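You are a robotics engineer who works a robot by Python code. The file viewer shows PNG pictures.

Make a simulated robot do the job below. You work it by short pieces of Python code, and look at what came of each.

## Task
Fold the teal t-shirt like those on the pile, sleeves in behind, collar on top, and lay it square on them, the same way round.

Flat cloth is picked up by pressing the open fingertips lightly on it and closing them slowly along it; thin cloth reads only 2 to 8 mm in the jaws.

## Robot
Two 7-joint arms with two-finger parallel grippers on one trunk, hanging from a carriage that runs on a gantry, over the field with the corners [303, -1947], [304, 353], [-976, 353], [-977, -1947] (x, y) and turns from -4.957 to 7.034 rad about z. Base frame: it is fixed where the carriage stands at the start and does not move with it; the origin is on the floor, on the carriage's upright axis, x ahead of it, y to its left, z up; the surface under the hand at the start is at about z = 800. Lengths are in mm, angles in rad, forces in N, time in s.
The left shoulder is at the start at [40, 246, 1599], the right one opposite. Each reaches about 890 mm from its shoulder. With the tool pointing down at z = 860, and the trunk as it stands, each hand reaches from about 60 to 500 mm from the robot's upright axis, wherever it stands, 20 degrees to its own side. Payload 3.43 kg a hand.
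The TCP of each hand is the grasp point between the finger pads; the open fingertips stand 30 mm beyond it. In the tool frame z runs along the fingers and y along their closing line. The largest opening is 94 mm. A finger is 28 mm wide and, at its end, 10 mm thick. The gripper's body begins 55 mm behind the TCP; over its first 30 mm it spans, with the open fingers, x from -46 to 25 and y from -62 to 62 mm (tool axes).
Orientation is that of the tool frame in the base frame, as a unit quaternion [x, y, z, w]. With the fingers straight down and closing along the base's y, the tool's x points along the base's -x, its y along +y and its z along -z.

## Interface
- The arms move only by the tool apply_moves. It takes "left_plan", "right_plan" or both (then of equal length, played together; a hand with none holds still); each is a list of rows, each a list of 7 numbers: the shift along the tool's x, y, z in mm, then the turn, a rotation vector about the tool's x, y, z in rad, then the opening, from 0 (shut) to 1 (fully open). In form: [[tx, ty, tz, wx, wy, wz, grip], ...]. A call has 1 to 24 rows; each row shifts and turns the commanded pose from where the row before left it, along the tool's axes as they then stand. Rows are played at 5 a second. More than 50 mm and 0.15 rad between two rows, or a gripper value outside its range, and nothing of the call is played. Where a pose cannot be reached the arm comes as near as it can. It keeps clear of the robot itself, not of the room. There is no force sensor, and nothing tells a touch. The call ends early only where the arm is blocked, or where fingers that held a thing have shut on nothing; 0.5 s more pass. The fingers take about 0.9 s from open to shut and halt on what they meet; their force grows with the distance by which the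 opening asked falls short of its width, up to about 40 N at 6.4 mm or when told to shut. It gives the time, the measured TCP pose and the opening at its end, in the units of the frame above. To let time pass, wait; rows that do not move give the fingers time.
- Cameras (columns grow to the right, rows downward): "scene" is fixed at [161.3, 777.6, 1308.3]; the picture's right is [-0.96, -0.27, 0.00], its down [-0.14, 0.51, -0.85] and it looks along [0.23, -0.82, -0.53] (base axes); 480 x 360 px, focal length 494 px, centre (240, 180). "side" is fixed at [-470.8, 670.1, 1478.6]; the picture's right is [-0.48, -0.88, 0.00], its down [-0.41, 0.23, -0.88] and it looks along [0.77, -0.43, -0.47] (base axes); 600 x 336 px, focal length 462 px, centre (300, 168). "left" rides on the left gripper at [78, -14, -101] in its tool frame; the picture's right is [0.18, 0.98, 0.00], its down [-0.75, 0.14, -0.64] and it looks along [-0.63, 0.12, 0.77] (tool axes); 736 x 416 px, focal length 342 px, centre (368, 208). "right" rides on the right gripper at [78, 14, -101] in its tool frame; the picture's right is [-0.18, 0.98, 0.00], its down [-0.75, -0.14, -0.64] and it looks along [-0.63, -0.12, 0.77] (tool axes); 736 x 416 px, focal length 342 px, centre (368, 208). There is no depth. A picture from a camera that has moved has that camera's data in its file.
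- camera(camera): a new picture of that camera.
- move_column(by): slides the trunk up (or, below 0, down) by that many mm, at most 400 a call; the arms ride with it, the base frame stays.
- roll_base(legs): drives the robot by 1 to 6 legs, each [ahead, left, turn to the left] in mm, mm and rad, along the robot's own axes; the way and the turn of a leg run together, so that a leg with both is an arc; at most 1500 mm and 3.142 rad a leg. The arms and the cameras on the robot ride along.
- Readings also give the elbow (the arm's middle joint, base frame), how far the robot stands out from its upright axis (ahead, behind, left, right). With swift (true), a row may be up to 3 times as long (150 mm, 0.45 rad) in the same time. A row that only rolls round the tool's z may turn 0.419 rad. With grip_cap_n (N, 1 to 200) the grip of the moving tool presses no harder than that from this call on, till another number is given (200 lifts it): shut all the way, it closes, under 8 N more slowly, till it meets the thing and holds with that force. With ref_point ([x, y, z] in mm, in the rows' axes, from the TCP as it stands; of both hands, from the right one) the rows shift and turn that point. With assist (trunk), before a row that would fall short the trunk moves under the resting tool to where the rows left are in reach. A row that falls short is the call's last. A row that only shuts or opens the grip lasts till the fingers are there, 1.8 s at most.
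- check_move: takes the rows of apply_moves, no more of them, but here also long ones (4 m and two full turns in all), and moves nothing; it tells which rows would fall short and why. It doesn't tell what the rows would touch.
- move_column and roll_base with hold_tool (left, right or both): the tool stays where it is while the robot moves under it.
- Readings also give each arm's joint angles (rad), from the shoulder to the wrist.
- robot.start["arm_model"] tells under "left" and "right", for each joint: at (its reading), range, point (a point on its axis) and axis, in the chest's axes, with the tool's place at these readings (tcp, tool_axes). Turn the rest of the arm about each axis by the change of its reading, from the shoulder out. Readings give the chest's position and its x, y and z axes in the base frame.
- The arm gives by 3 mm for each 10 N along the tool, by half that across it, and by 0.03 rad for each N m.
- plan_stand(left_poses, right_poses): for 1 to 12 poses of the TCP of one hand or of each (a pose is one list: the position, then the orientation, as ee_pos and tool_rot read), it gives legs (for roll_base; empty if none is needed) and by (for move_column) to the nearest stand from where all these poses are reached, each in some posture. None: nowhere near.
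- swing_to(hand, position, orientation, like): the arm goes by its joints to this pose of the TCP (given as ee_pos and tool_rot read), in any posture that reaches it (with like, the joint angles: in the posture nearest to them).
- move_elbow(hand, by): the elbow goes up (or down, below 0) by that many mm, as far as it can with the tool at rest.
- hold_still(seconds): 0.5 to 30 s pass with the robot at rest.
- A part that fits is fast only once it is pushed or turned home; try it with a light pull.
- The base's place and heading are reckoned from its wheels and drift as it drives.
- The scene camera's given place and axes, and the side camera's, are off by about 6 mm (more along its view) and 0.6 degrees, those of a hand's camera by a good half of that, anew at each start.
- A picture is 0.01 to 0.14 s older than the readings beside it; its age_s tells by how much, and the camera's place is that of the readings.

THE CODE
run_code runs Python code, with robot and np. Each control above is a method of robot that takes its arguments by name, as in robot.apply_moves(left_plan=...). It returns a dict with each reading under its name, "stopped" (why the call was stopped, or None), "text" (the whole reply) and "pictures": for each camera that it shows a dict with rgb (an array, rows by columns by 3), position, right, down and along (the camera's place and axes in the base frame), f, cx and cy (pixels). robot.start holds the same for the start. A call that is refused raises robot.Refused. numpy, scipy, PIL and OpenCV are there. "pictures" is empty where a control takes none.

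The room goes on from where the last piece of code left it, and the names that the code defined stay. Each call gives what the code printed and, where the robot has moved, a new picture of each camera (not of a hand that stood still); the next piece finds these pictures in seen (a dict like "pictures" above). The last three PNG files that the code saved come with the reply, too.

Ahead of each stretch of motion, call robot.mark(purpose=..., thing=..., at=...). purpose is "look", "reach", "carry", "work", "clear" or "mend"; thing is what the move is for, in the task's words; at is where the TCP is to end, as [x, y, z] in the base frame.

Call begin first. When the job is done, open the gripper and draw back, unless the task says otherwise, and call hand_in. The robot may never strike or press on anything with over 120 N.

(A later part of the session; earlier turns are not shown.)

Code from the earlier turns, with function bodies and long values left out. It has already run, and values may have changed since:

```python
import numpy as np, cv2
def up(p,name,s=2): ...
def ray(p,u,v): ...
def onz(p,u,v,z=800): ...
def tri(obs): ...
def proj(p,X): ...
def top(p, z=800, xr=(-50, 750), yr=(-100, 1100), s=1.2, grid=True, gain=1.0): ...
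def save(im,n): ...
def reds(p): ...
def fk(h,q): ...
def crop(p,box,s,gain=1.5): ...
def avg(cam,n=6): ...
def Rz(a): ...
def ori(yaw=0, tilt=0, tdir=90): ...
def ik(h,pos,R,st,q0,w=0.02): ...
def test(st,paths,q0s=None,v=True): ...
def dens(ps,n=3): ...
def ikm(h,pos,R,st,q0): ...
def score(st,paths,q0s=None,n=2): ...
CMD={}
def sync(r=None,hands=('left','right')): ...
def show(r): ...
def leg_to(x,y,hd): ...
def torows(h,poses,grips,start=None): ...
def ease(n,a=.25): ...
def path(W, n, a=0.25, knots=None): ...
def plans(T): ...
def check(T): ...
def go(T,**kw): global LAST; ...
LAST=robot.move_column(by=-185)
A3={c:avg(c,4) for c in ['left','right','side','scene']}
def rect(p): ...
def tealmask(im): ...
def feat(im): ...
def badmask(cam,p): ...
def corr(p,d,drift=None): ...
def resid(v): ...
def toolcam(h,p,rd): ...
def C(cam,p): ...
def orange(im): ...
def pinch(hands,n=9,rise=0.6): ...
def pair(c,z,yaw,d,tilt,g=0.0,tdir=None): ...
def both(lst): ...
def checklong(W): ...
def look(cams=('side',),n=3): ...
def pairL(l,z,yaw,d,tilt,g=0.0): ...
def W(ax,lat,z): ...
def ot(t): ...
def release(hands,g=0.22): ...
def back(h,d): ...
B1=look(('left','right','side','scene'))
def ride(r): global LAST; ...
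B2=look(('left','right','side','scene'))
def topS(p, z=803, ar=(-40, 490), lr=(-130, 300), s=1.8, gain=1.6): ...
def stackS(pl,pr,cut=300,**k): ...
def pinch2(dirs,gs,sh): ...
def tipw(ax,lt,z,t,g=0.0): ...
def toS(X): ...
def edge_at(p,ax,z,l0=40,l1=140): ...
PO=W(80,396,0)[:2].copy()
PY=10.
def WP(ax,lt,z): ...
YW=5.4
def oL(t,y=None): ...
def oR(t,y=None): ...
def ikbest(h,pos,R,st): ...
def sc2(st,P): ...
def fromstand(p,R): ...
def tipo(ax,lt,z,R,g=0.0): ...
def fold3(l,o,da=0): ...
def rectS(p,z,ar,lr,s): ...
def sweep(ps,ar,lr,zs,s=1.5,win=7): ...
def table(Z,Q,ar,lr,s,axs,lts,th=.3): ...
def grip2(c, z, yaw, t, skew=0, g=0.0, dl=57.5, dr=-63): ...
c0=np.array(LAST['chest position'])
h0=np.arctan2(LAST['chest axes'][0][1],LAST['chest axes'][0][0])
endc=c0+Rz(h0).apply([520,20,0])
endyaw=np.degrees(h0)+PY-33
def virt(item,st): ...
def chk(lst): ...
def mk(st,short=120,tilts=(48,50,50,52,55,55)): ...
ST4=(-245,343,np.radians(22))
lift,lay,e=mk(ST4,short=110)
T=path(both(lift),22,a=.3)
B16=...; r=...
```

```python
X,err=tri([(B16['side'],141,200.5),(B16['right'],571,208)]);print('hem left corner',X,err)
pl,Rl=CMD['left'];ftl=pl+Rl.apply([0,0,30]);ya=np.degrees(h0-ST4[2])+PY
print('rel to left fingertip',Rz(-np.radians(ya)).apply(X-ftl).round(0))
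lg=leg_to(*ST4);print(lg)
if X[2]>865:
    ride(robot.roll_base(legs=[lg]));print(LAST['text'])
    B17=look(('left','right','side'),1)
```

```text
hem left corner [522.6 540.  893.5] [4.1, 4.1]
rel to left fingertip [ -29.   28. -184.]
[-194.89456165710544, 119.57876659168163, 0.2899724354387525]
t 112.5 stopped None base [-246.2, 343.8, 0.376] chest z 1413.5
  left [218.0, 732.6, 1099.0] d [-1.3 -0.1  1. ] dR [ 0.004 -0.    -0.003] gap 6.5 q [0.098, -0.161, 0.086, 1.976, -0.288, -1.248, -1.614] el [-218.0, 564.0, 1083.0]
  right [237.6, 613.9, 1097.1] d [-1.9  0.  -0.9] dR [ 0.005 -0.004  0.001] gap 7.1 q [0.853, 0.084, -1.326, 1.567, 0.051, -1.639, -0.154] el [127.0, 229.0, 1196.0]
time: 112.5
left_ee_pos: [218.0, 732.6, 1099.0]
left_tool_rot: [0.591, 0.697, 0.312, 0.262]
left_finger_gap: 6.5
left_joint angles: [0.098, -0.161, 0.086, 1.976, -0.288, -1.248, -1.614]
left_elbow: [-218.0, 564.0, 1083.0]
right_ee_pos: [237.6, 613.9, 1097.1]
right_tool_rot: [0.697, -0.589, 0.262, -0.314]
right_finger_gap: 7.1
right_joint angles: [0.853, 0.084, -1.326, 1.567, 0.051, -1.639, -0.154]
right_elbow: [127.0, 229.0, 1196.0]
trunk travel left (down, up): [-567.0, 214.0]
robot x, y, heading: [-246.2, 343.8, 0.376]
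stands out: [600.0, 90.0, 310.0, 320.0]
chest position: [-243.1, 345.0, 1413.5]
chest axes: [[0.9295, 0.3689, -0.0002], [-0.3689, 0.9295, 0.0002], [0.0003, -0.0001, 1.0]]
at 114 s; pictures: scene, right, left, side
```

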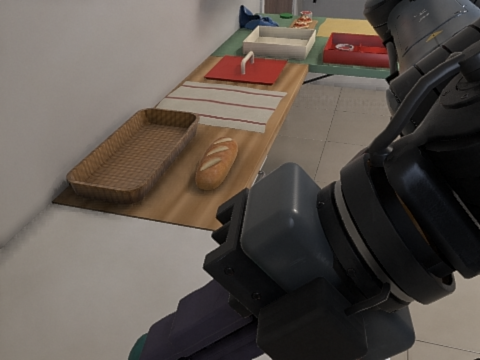

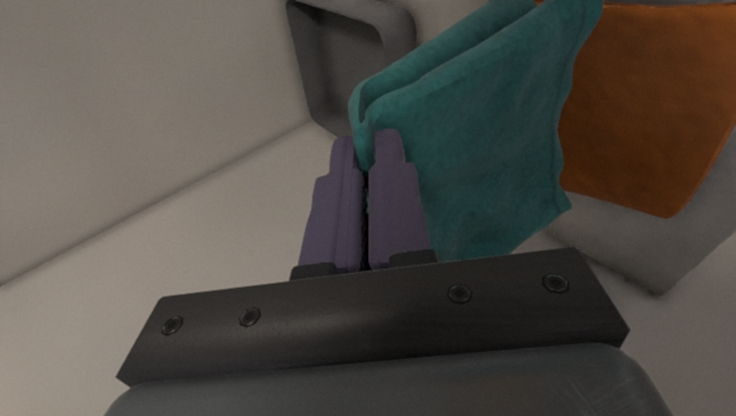

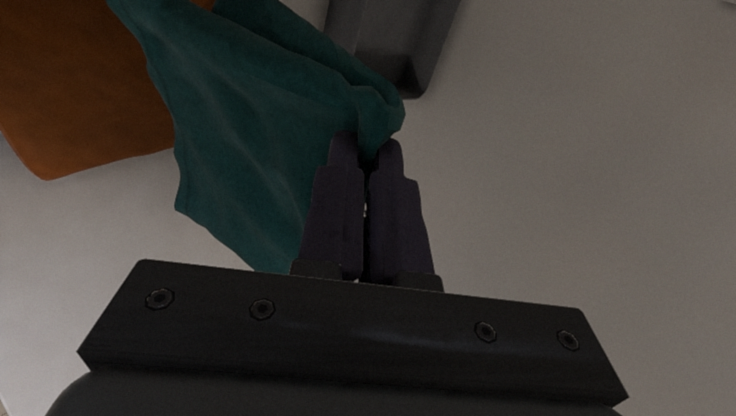

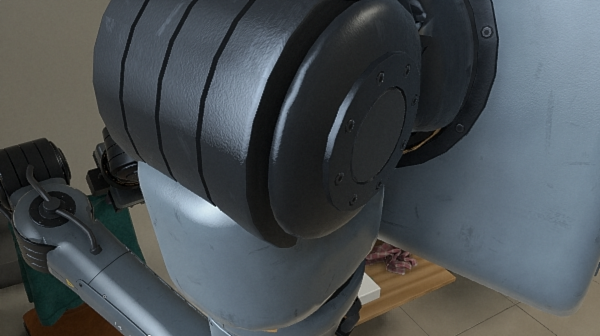

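```python
def topP(p,z=829,ar=(-60,280),lr=(-150,150),s=2,gain=1.8):
    q=dict(p);Ri=Rz(-np.radians(PY));q['position']=Ri.apply(np.array(p['position'])-[PO[0],PO[1],0])
    for k in['right','down','along']:q[k]=Ri.apply(p[k])
    return top(q,z=z,xr=ar,yr=lr,s=s,gain=gain)
def toP(X): return Rz(-np.radians(PY)).apply(np.array(X,float)-[PO[0],PO[1],0])
save(np.hstack([topP(B17['left'],z=825,gain=2.6),topP(B17['right'],z=825),topP(B2['left'],z=829)]),'a.png')
for h in CMD: print(h,toP(np.array(LAST[h+'_ee_pos'])+CMD[h][1].apply([0,0,30])).round(1),toP(B17[h]['position']).round(0))
save(np.hstack([np.array(crop(B17['left'],(60,0,420,280),2,3.2)),np.array(crop(B17['right'],(330,0,690,280),2,2.0))]),'b.png')
```

```text
left [ 101.3   33.4 1078.9] [  -4.  115. 1155.]
right [ 100.   -86.9 1077. ] [ -10. -169. 1156.]
at 114 s; pictures: a.png, b.png
```

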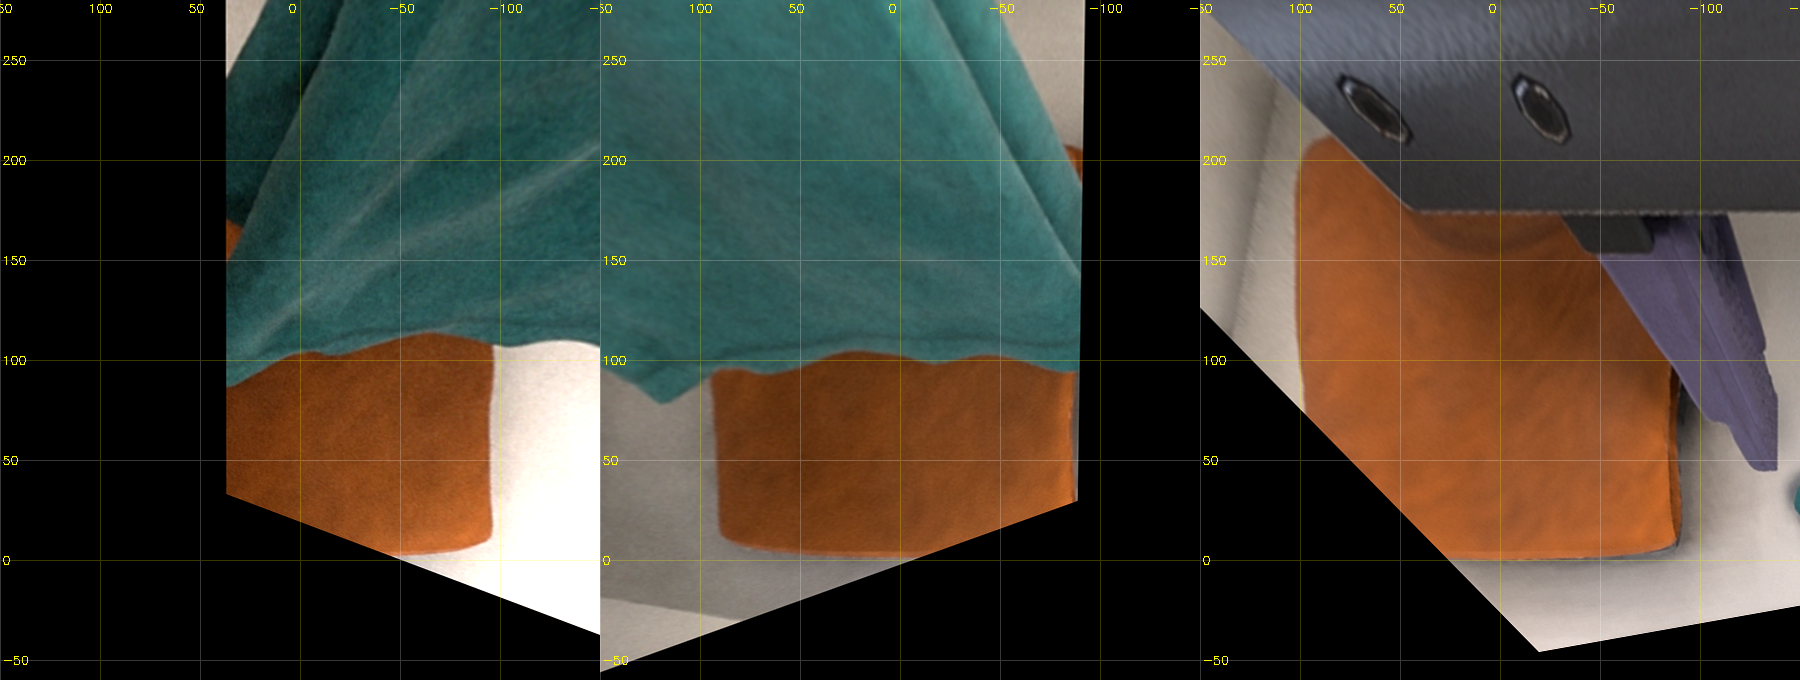

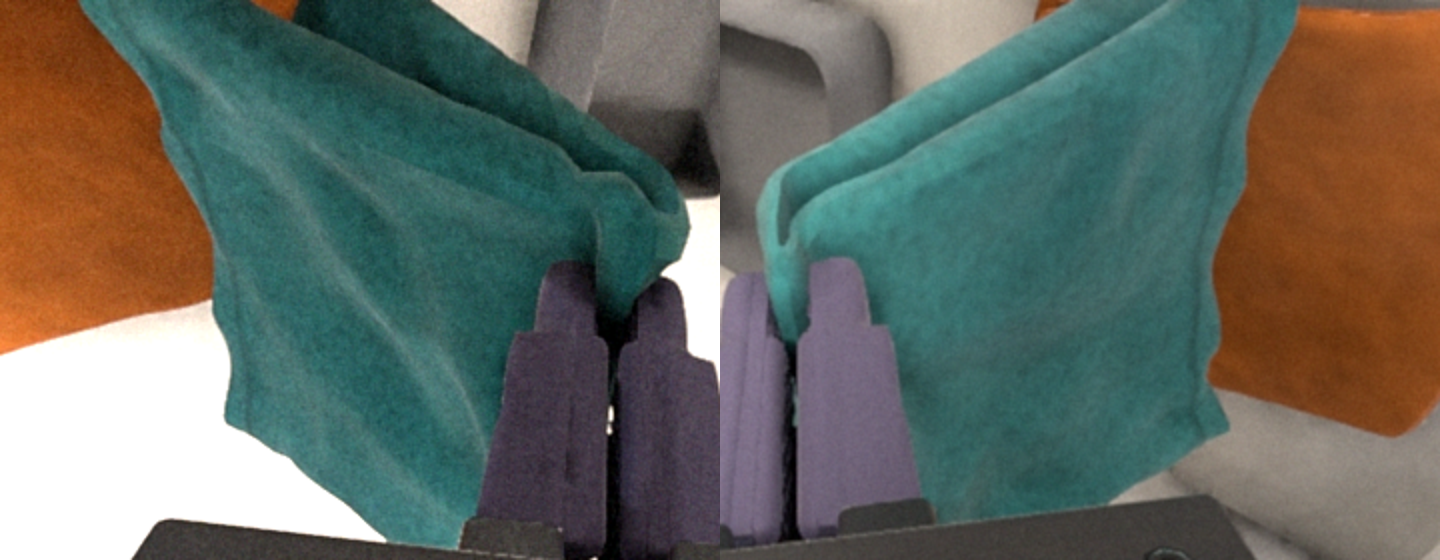

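```python
lay=[grip2(WP(a,l,0),z,PY,t,sk) for a,l,z,t,sk in[(170,-10,1058,49,0),(240,-2,1044,50,1),(208,-2,1005,50,1.5),(122,-2,936,52,2),(48,-2,870,54,2),(23,-2,853,55,2)]]
Wp=both(lay);T=path(Wp,24,a=.15,knots=np.array([0,.14,.32,.47,.7,.91,1]));r=check(T)
print(np.array([np.r_[toP(p+R.apply([0,0,30]))] for p,R in T['left'][0]]).round(0).T)
```

```text
left_plan max step 24.6 mm 0.008 rad
right_plan max step 24.2 mm 0.008 rad
every row is in reach
[[ 108.  122.  143.  164.  186.  210.  231.  241.  238.  227.  214.  201.
   185.  166.  147.  129.  112.   95.   78.   62.   47.   35.   28.   25.]
 [  35.   38.   42.   47.   50.   52.   55.   55.   56.   55.   56.   56.
    55.   56.   55.   56.   55.   55.   55.   56.   56.   56.   56.   56.]
 [1076. 1072. 1065. 1059. 1055. 1052. 1049. 1045. 1037. 1024. 1010.  997.
   983.  969.  955.  940.  925.  909.  894.  879.  868.  859.  855.  853.]]
at 114 s; pictures: scene, side
```

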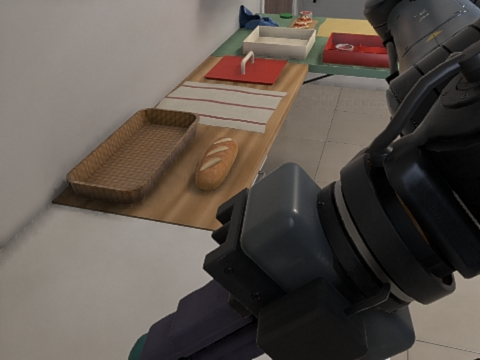

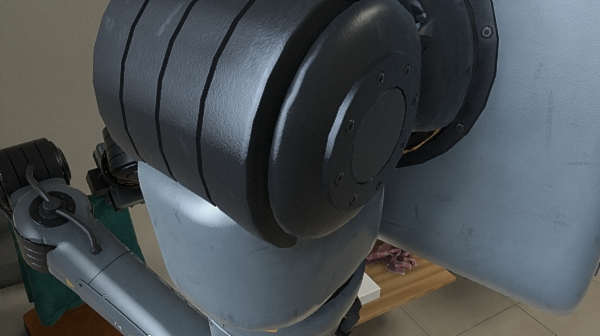

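```python
Wp=both([grip2(WP(a,l,0),z,PY,t,sk) for a,l,z,t,sk in[(195,-7,1068,50,0),(238,-2,1054,50,1)]])
T=path(Wp,9,a=.5);r=check(T)
if 'every row' in r['text']:
    robot.mark(purpose='carry',thing='folded teal t-shirt',at=[float(x) for x in lay[-1][0][0]])
    r=go(T)
    B18=look(('left','right','side'),1)
    save(np.hstack([topP(B18['left'],z=829,ar=(60,360),gain=2.6),topP(B18['right'],z=829,ar=(60,360))]),'a.png')
```

```text
left_plan max step 24.2 mm 0.009 rad
right_plan max step 24.0 mm 0.009 rad
every row is in reach
t 116.7 stopped None base [-246.6, 344.0, 0.377] chest z 1413.4
  left [348.2, 777.5, 1074.7] d [-0.9 -0.5  1.4] dR [ 0.003  0.004 -0.004] gap 6.5 q [0.445, -0.08, 0.04, 1.421, -0.185, -1.007, -1.62] el [-126.0, 629.0, 1122.0]
  right [366.0, 659.1, 1073.6] d [-2.1  0.1  0.3] dR [0.009 0.    0.   ] gap 7.1 q [0.953, -0.077, -1.211, 1.009, -0.005, -1.253, -0.22] el [124.0, 285.0, 1228.0]
at 118 s; pictures: scene, right, left, side, a.png
```

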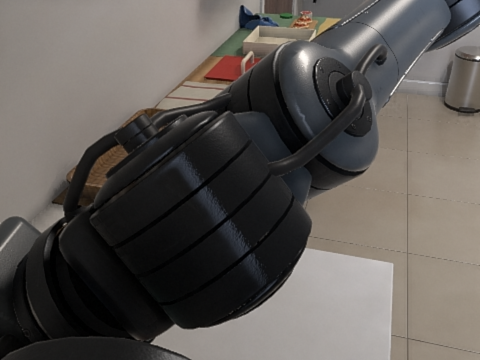

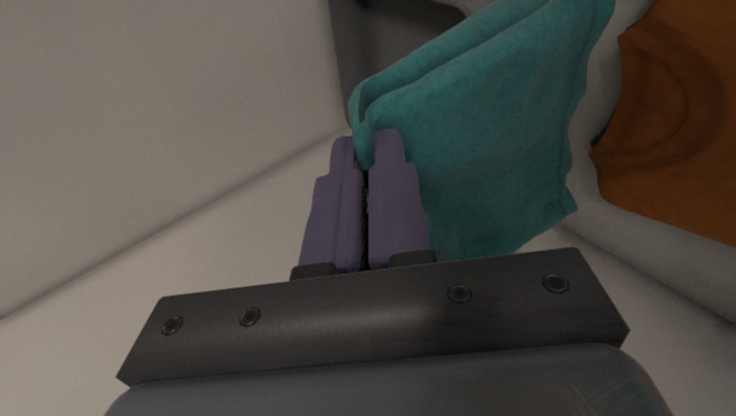

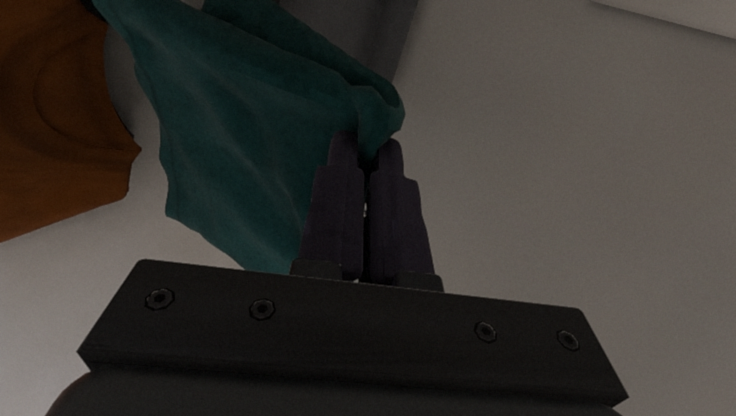

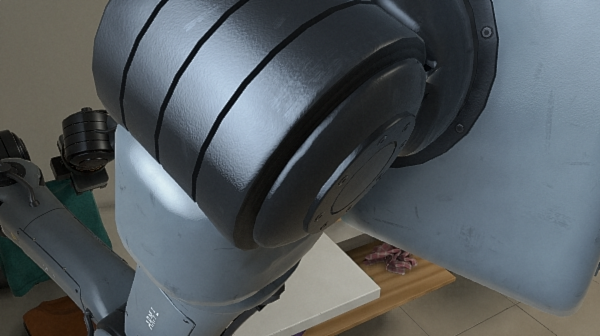

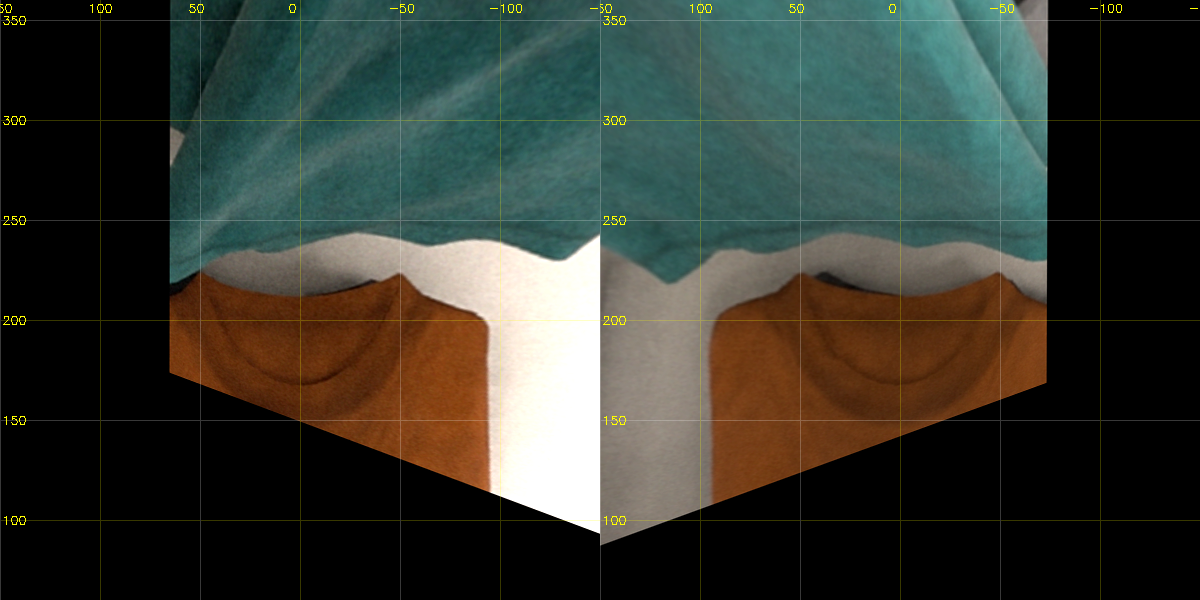

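```python
lay=[grip2(WP(a,l,0),z,PY,t,sk) for a,l,z,t,sk in[(236,-1,1024,50,1.5),(212,-1,999,50,1.5),(124,-1,934,52,2),(48,-1.5,870,54,2),(24,-1.5,853,55,2)]]
T=path(both(lay),20,a=.2);r=check(T)
if 'every row' in r['text']:
    r=go(T)
    B19=look(('left','right','side'),1)
    save(np.hstack([topP(B19['left'],z=840,gain=2.6),topP(B19['right'],z=840),topP(B19['side'],z=840)]),'a.png')
    save(np.vstack([np.array(crop(B19['left'],(0,0,736,300),2,2.6)),np.array(crop(B19['right'],(0,0,736,300),2,1.8))]),'b.png')
```

```text
left_plan max step 19.5 mm 0.009 rad
right_plan max step 19.3 mm 0.009 rad
every row is in reach
t 122.2 stopped None base [-246.6, 344.0, 0.377] chest z 1413.6
  left [137.1, 742.0, 871.4] d [-0.6  0.7  1.2] dR [ 0.    -0.004 -0.005] gap 6.5 q [-0.204, -0.058, 0.154, 1.595, -0.318, -0.442, -1.67] el [-327.0, 561.0, 1076.0]
  right [154.2, 623.5, 869.7] d [-0.5  1.6 -0.5] dR [ 0.003 -0.007  0.001] gap 7.1 q [0.716, -0.183, -1.936, 0.935, 0.421, -1.326, 0.091] el [44.0, 292.0, 1159.0]
at 122 s; pictures: scene, right, left, side, a.png, b.png
```

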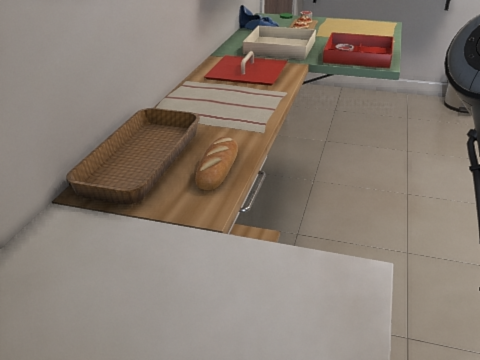

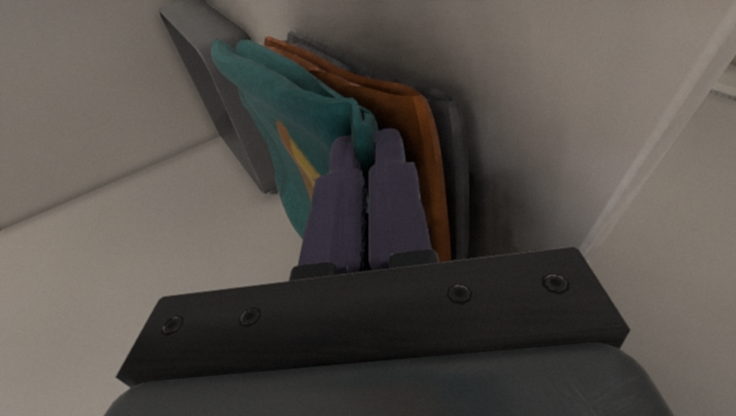

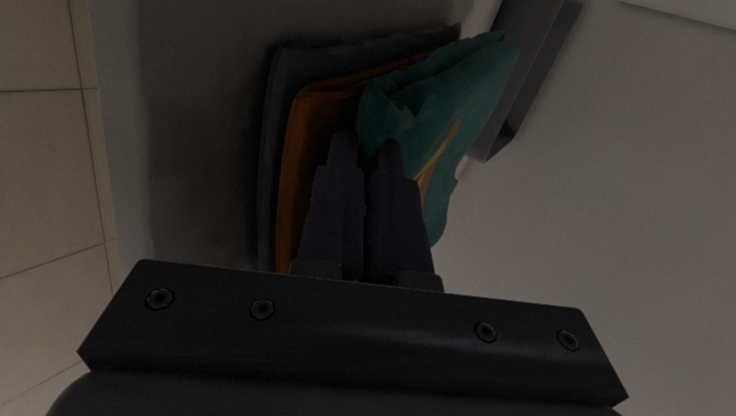

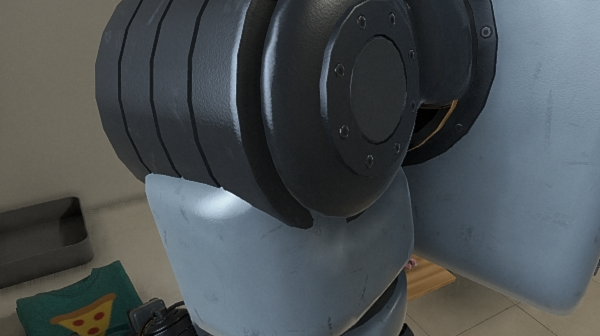

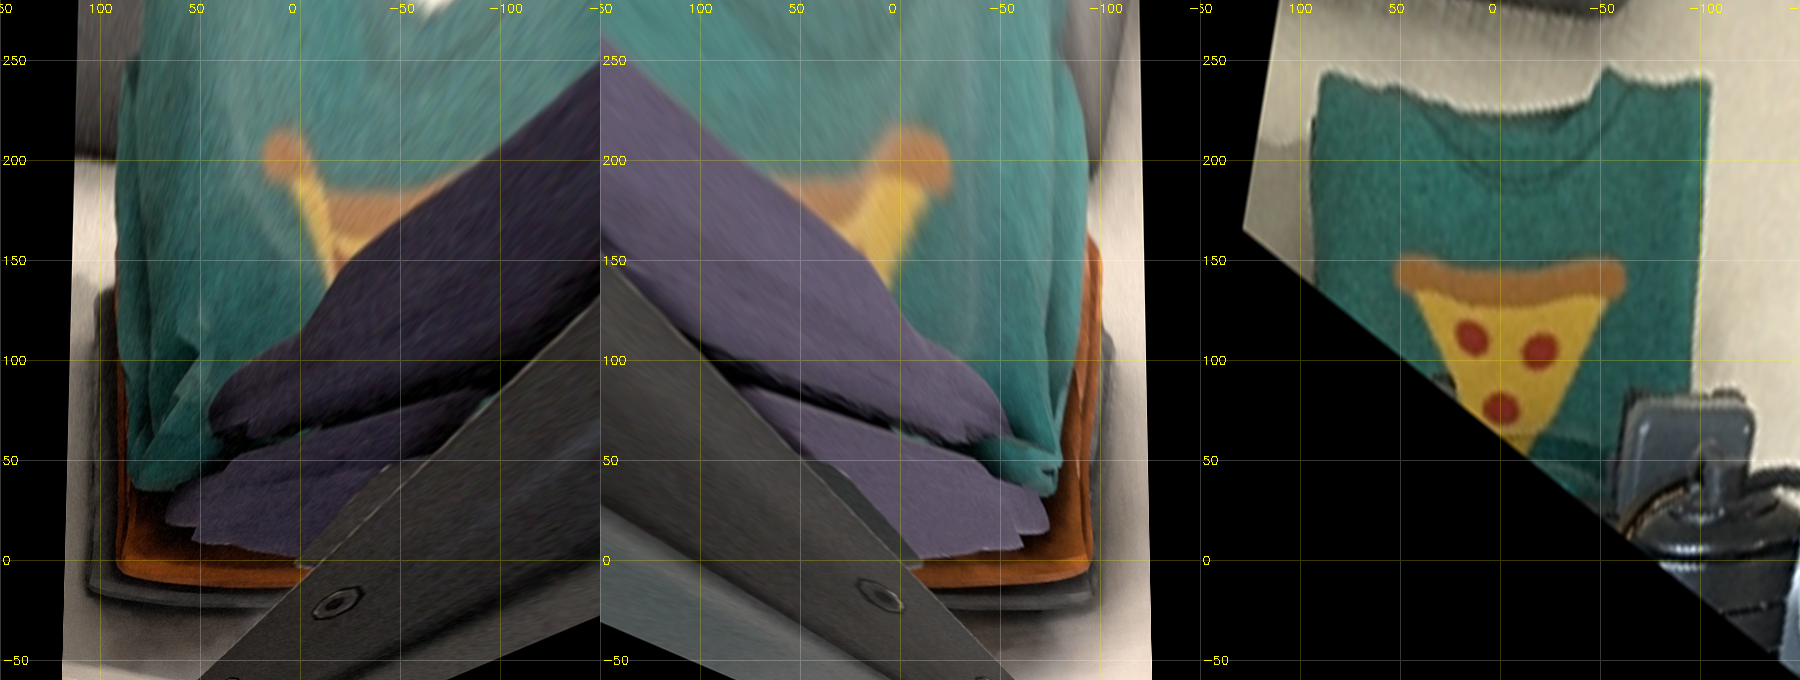

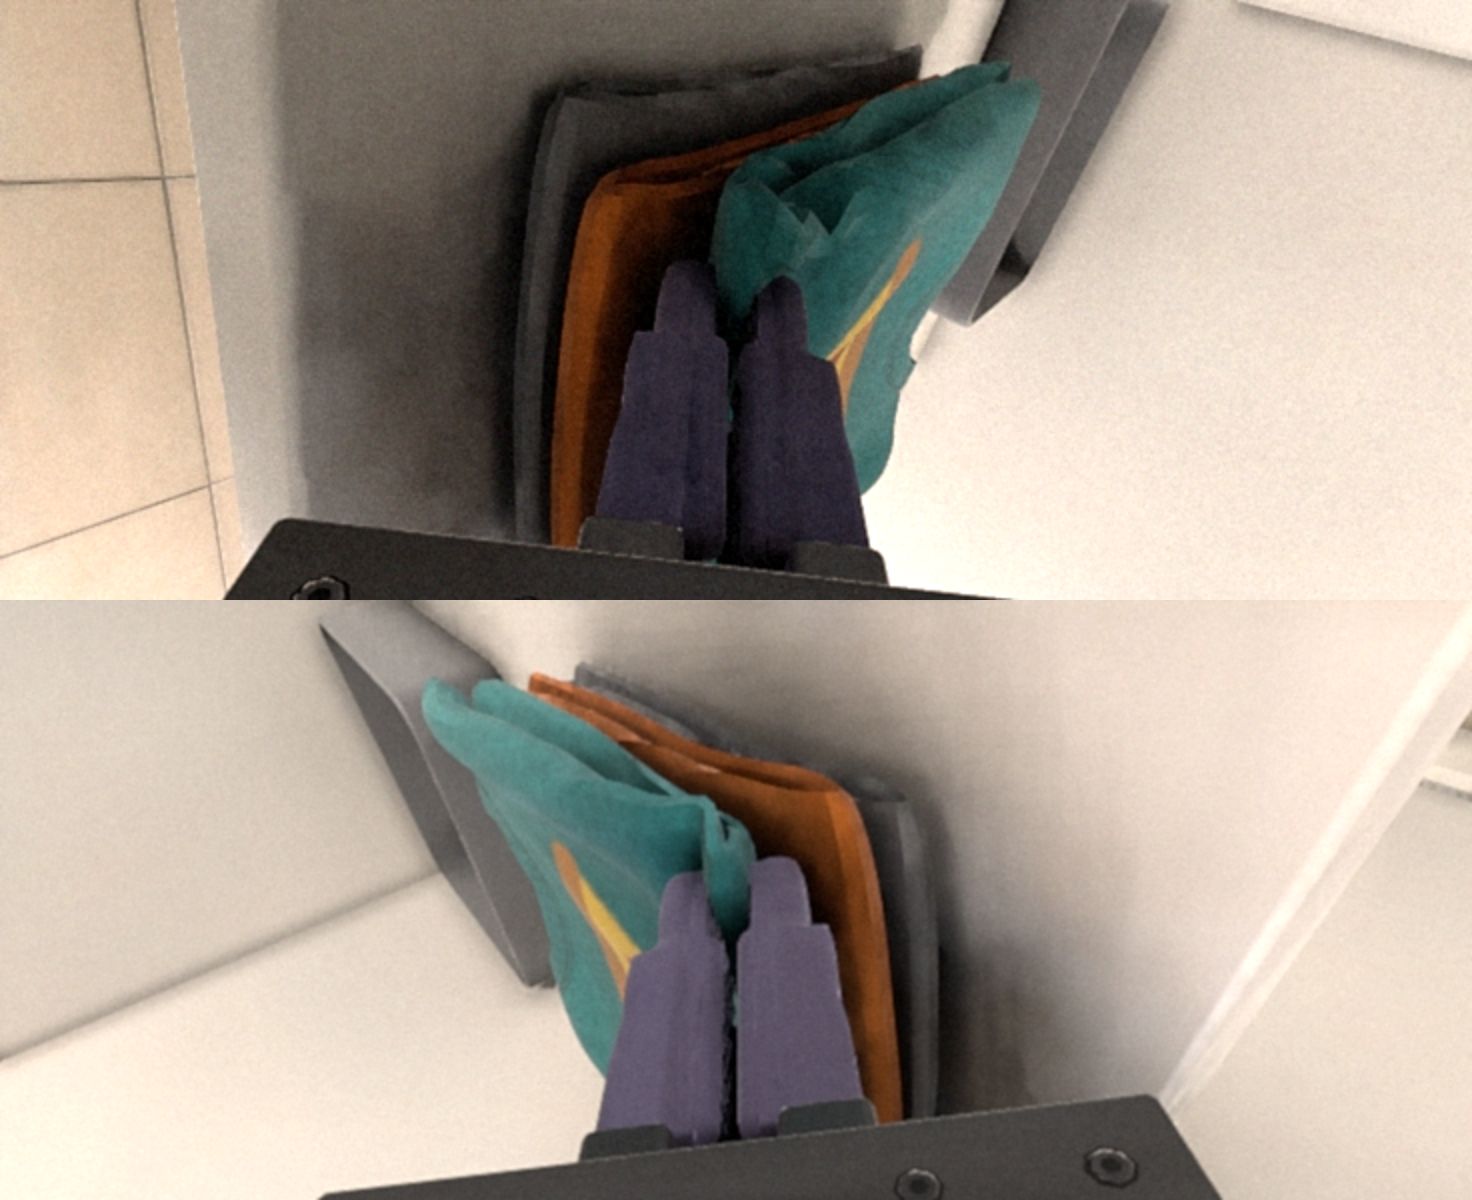

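```python
B19=look(('left','right','side'),3)
def sp(ax,lt,z): return proj(B19['side'],WP(ax,lt,z))[0]
for nm,(a,l),c,uv in[('R shoulder',(240,-104),'right',(215,39)),('L shoulder',(243,88),'left',(517,42))]:
    X,e=tri([(B19['side'],*sp(a,l,840)),(B19[c],*uv)]);print(nm,toP(X).round(0),e)
# print: three views
for nm,(a,l),uv1,uv2 in[('crust L',(148,47),(458,121),None),('crust R',(147,-56),None,(279,122))]:
    c,uv=('left',uv1) if uv1 else('right',uv2)
    X,e=tri([(B19['side'],*sp(a,l,840)),(B19[c],*uv)]);print(nm,toP(X).round(0),e)
for nm,c,uv,lt in[('hem R','right',(241,41),-88),('orange R','right',(266,38),-93),('hem L','left',(503,32),88),('orange L','left',(468,38),90)]:
    o,d=ray(B19[c],*uv);o,d=toP(o),Rz(-np.radians(PY)).apply(d);print(nm,[(o+d*(z-o[2])/d[2]).round(0) for z in(825,835,845)])
save(np.hstack([np.array(crop(B19['left'],(400,0,560,180),5,3.0)),np.array(crop(B19['right'],(190,0,350,180),5,1.9))]),'a.png')
crop(B19['side'],(0,245,170,336),8,2.2).save('b.png')
```

```text
R shoulder [214. -99. 860.] [0.6, 0.6]
L shoulder [220.  88. 858.] [0.1, 0.1]
crust L [125.  49. 860.] [1.1, 1.1]
crust R [127. -53. 858.] [1.2, 1.2]
hem R [array([283., -81., 825.]), array([242., -88., 835.]), array([201., -95., 845.])]
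orange R [array([202., -91., 825.]), array([169., -97., 835.]), array([ 137., -103.,  845.])]
hem L [array([302.,  79., 825.]), array([259.,  85., 835.]), array([217.,  92., 845.])]
orange L [array([200.,  83., 825.]), array([169.,  89., 835.]), array([137.,  95., 845.])]
at 122 s; pictures: a.png, b.png
```

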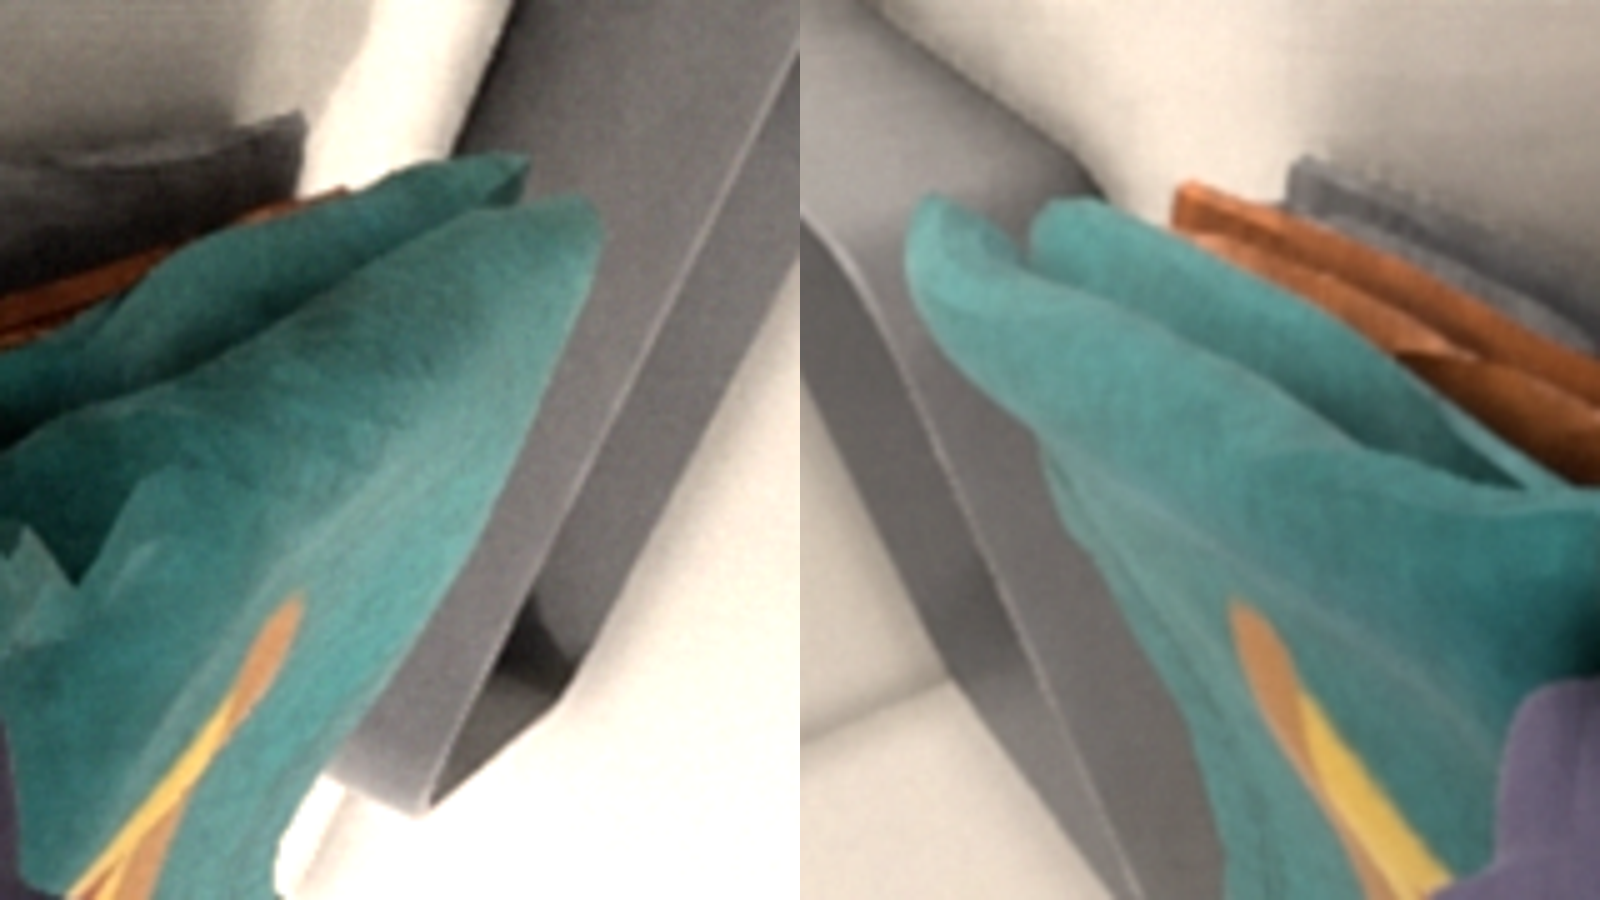

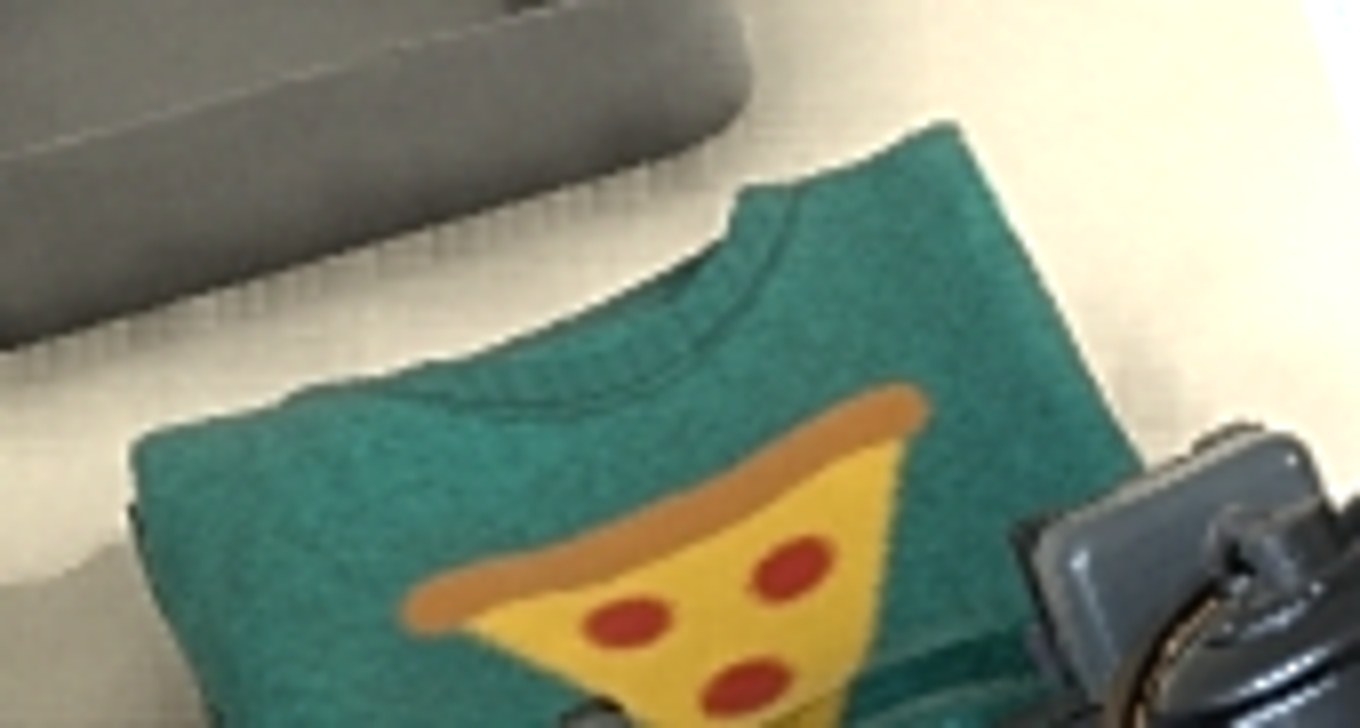

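```python
fin=grip2(WP(10,0.5,0),850,PY,55,1)
T=path(both([fin]),4,a=.5);r=check(T)
outp=[grip2(WP(10-29,0.5,0),850+17,PY,55,1,.32),grip2(WP(-50,-4,0),915,PY,45,1,.6),grip2(WP(-60,-10,0),1010,PY,30,1,1.0,dl=70,dr=-80)]
print(chk([fin]+outp))
if 'every row' in r['text']:
    robot.mark(purpose='carry',thing='folded teal t-shirt',at=[float(x) for x in fin[0][0]])
    r=go(T)
    B20=look(('left','right','side'),2)
    save(np.vstack([np.array(crop(B20['left'],(200,0,600,280),2,2.8)),np.array(crop(B20['right'],(150,0,550,280),2,1.8))]),'a.png')
    crop(B20['side'],(0,245,170,336),8,2.2).save('b.png')
```

```text
left_plan max step 5.5 mm 0.000 rad
right_plan max step 4.8 mm 0.000 rad
every row is in reach
every row is in reach
t 123.7 stopped None base [-246.6, 344.0, 0.377] chest z 1413.6
  left [122.9, 741.9, 869.0] d [0.3 1.3 1.8] dR [ 0.001 -0.005 -0.005] gap 6.8 q [-0.241, -0.049, 0.161, 1.618, -0.332, -0.424, -1.658] el [-340.0, 559.0, 1077.0]
  right [142.3, 623.4, 867.7] d [0.8 1.8 0.5] dR [ 0.002 -0.008  0.   ] gap 7.1 q [0.709, -0.195, -1.962, 0.937, 0.435, -1.347, 0.099] el [39.0, 294.0, 1158.0]
at 124 s; pictures: scene, right, left, side, a.png, b.png
```

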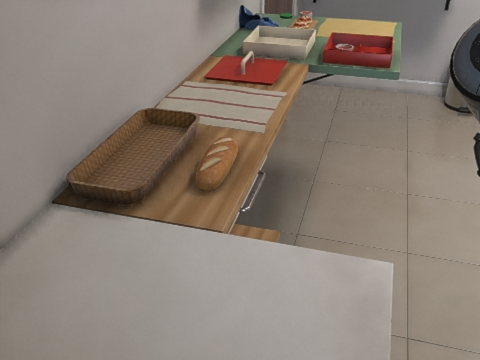

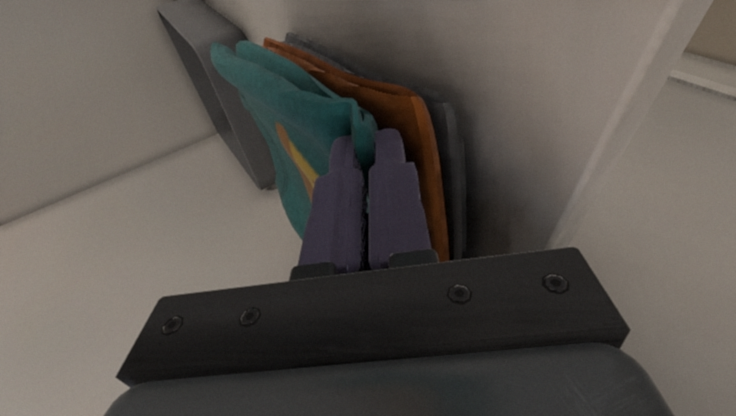

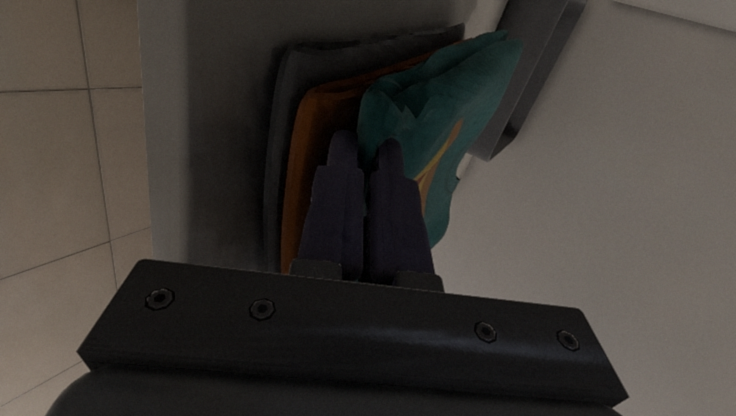

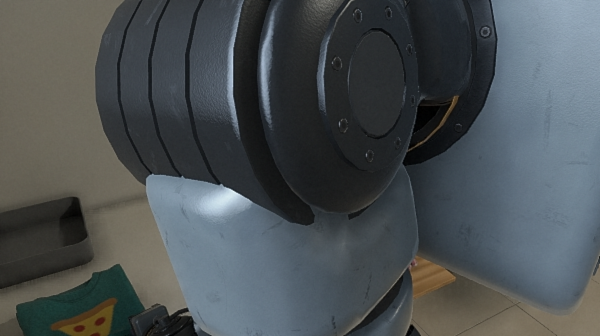

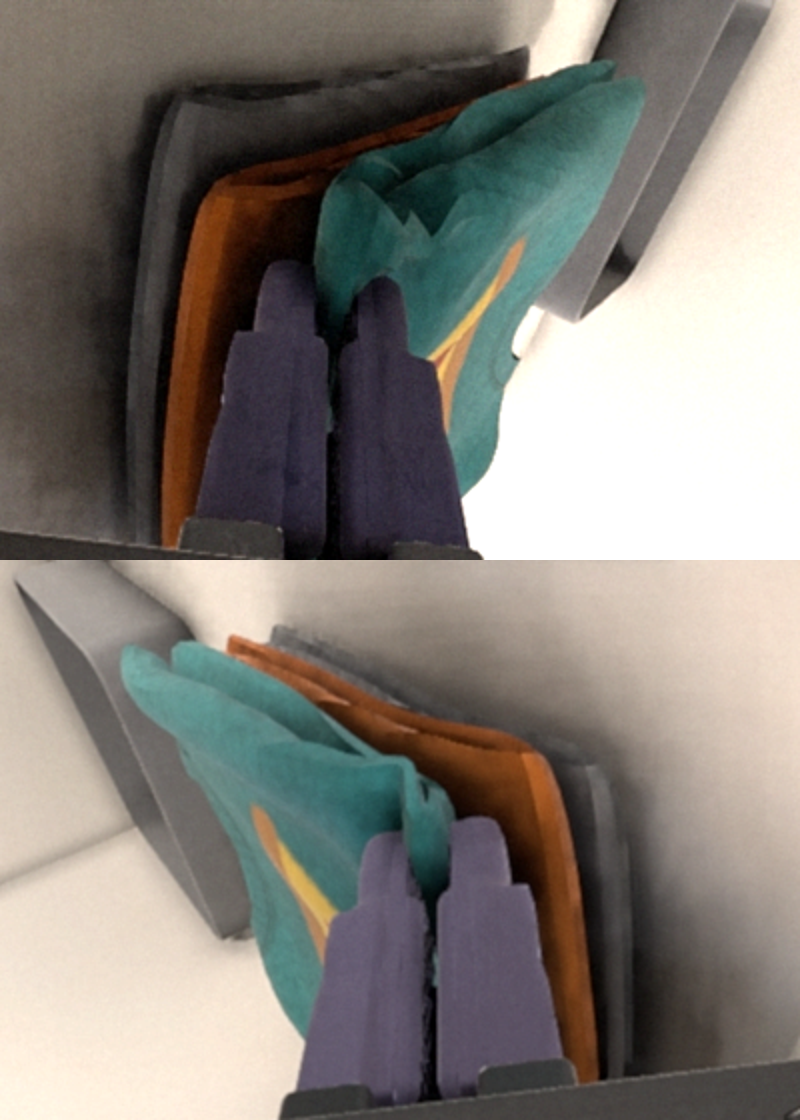

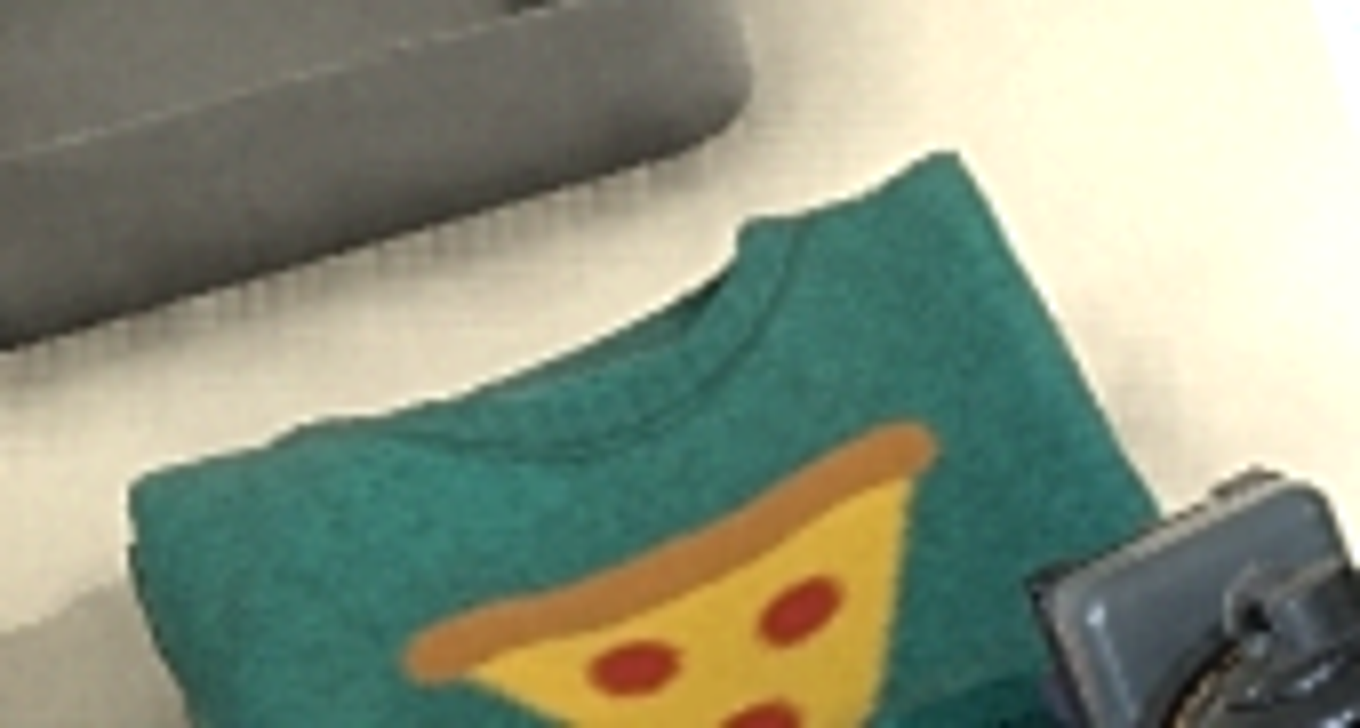

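```python
def drawP(p,pts,col,im,box,s):
    uv=(proj(p,np.array([WP(*x) for x in pts]))[0]-box[:2])*s
    for u in uv: cv2.circle(im,tuple(int(round(x)) for x in u),5,col,1)
# the pile as it first stood, from three views of the left hand
save(np.hstack([np.array(crop(C('left',A3['left']),(560,0,736,310),3,2.6)),np.array(crop(B1['left'],(510,100,736,410),3,2.6)),np.array(crop(B2['left'],(450,60,620,370),3,2.6))]),'a.png')
save(np.vstack([np.hstack([topP(B[c],z=z,ar=(-70,240),lr=(-130,130),s=1.6,gain=g) for B in(B19,B20) for c,g in(('left',3),('right',1.8))]) for z in(800,822)]),'b.png')
```

```text
at 124 s; pictures: a.png, b.png
```

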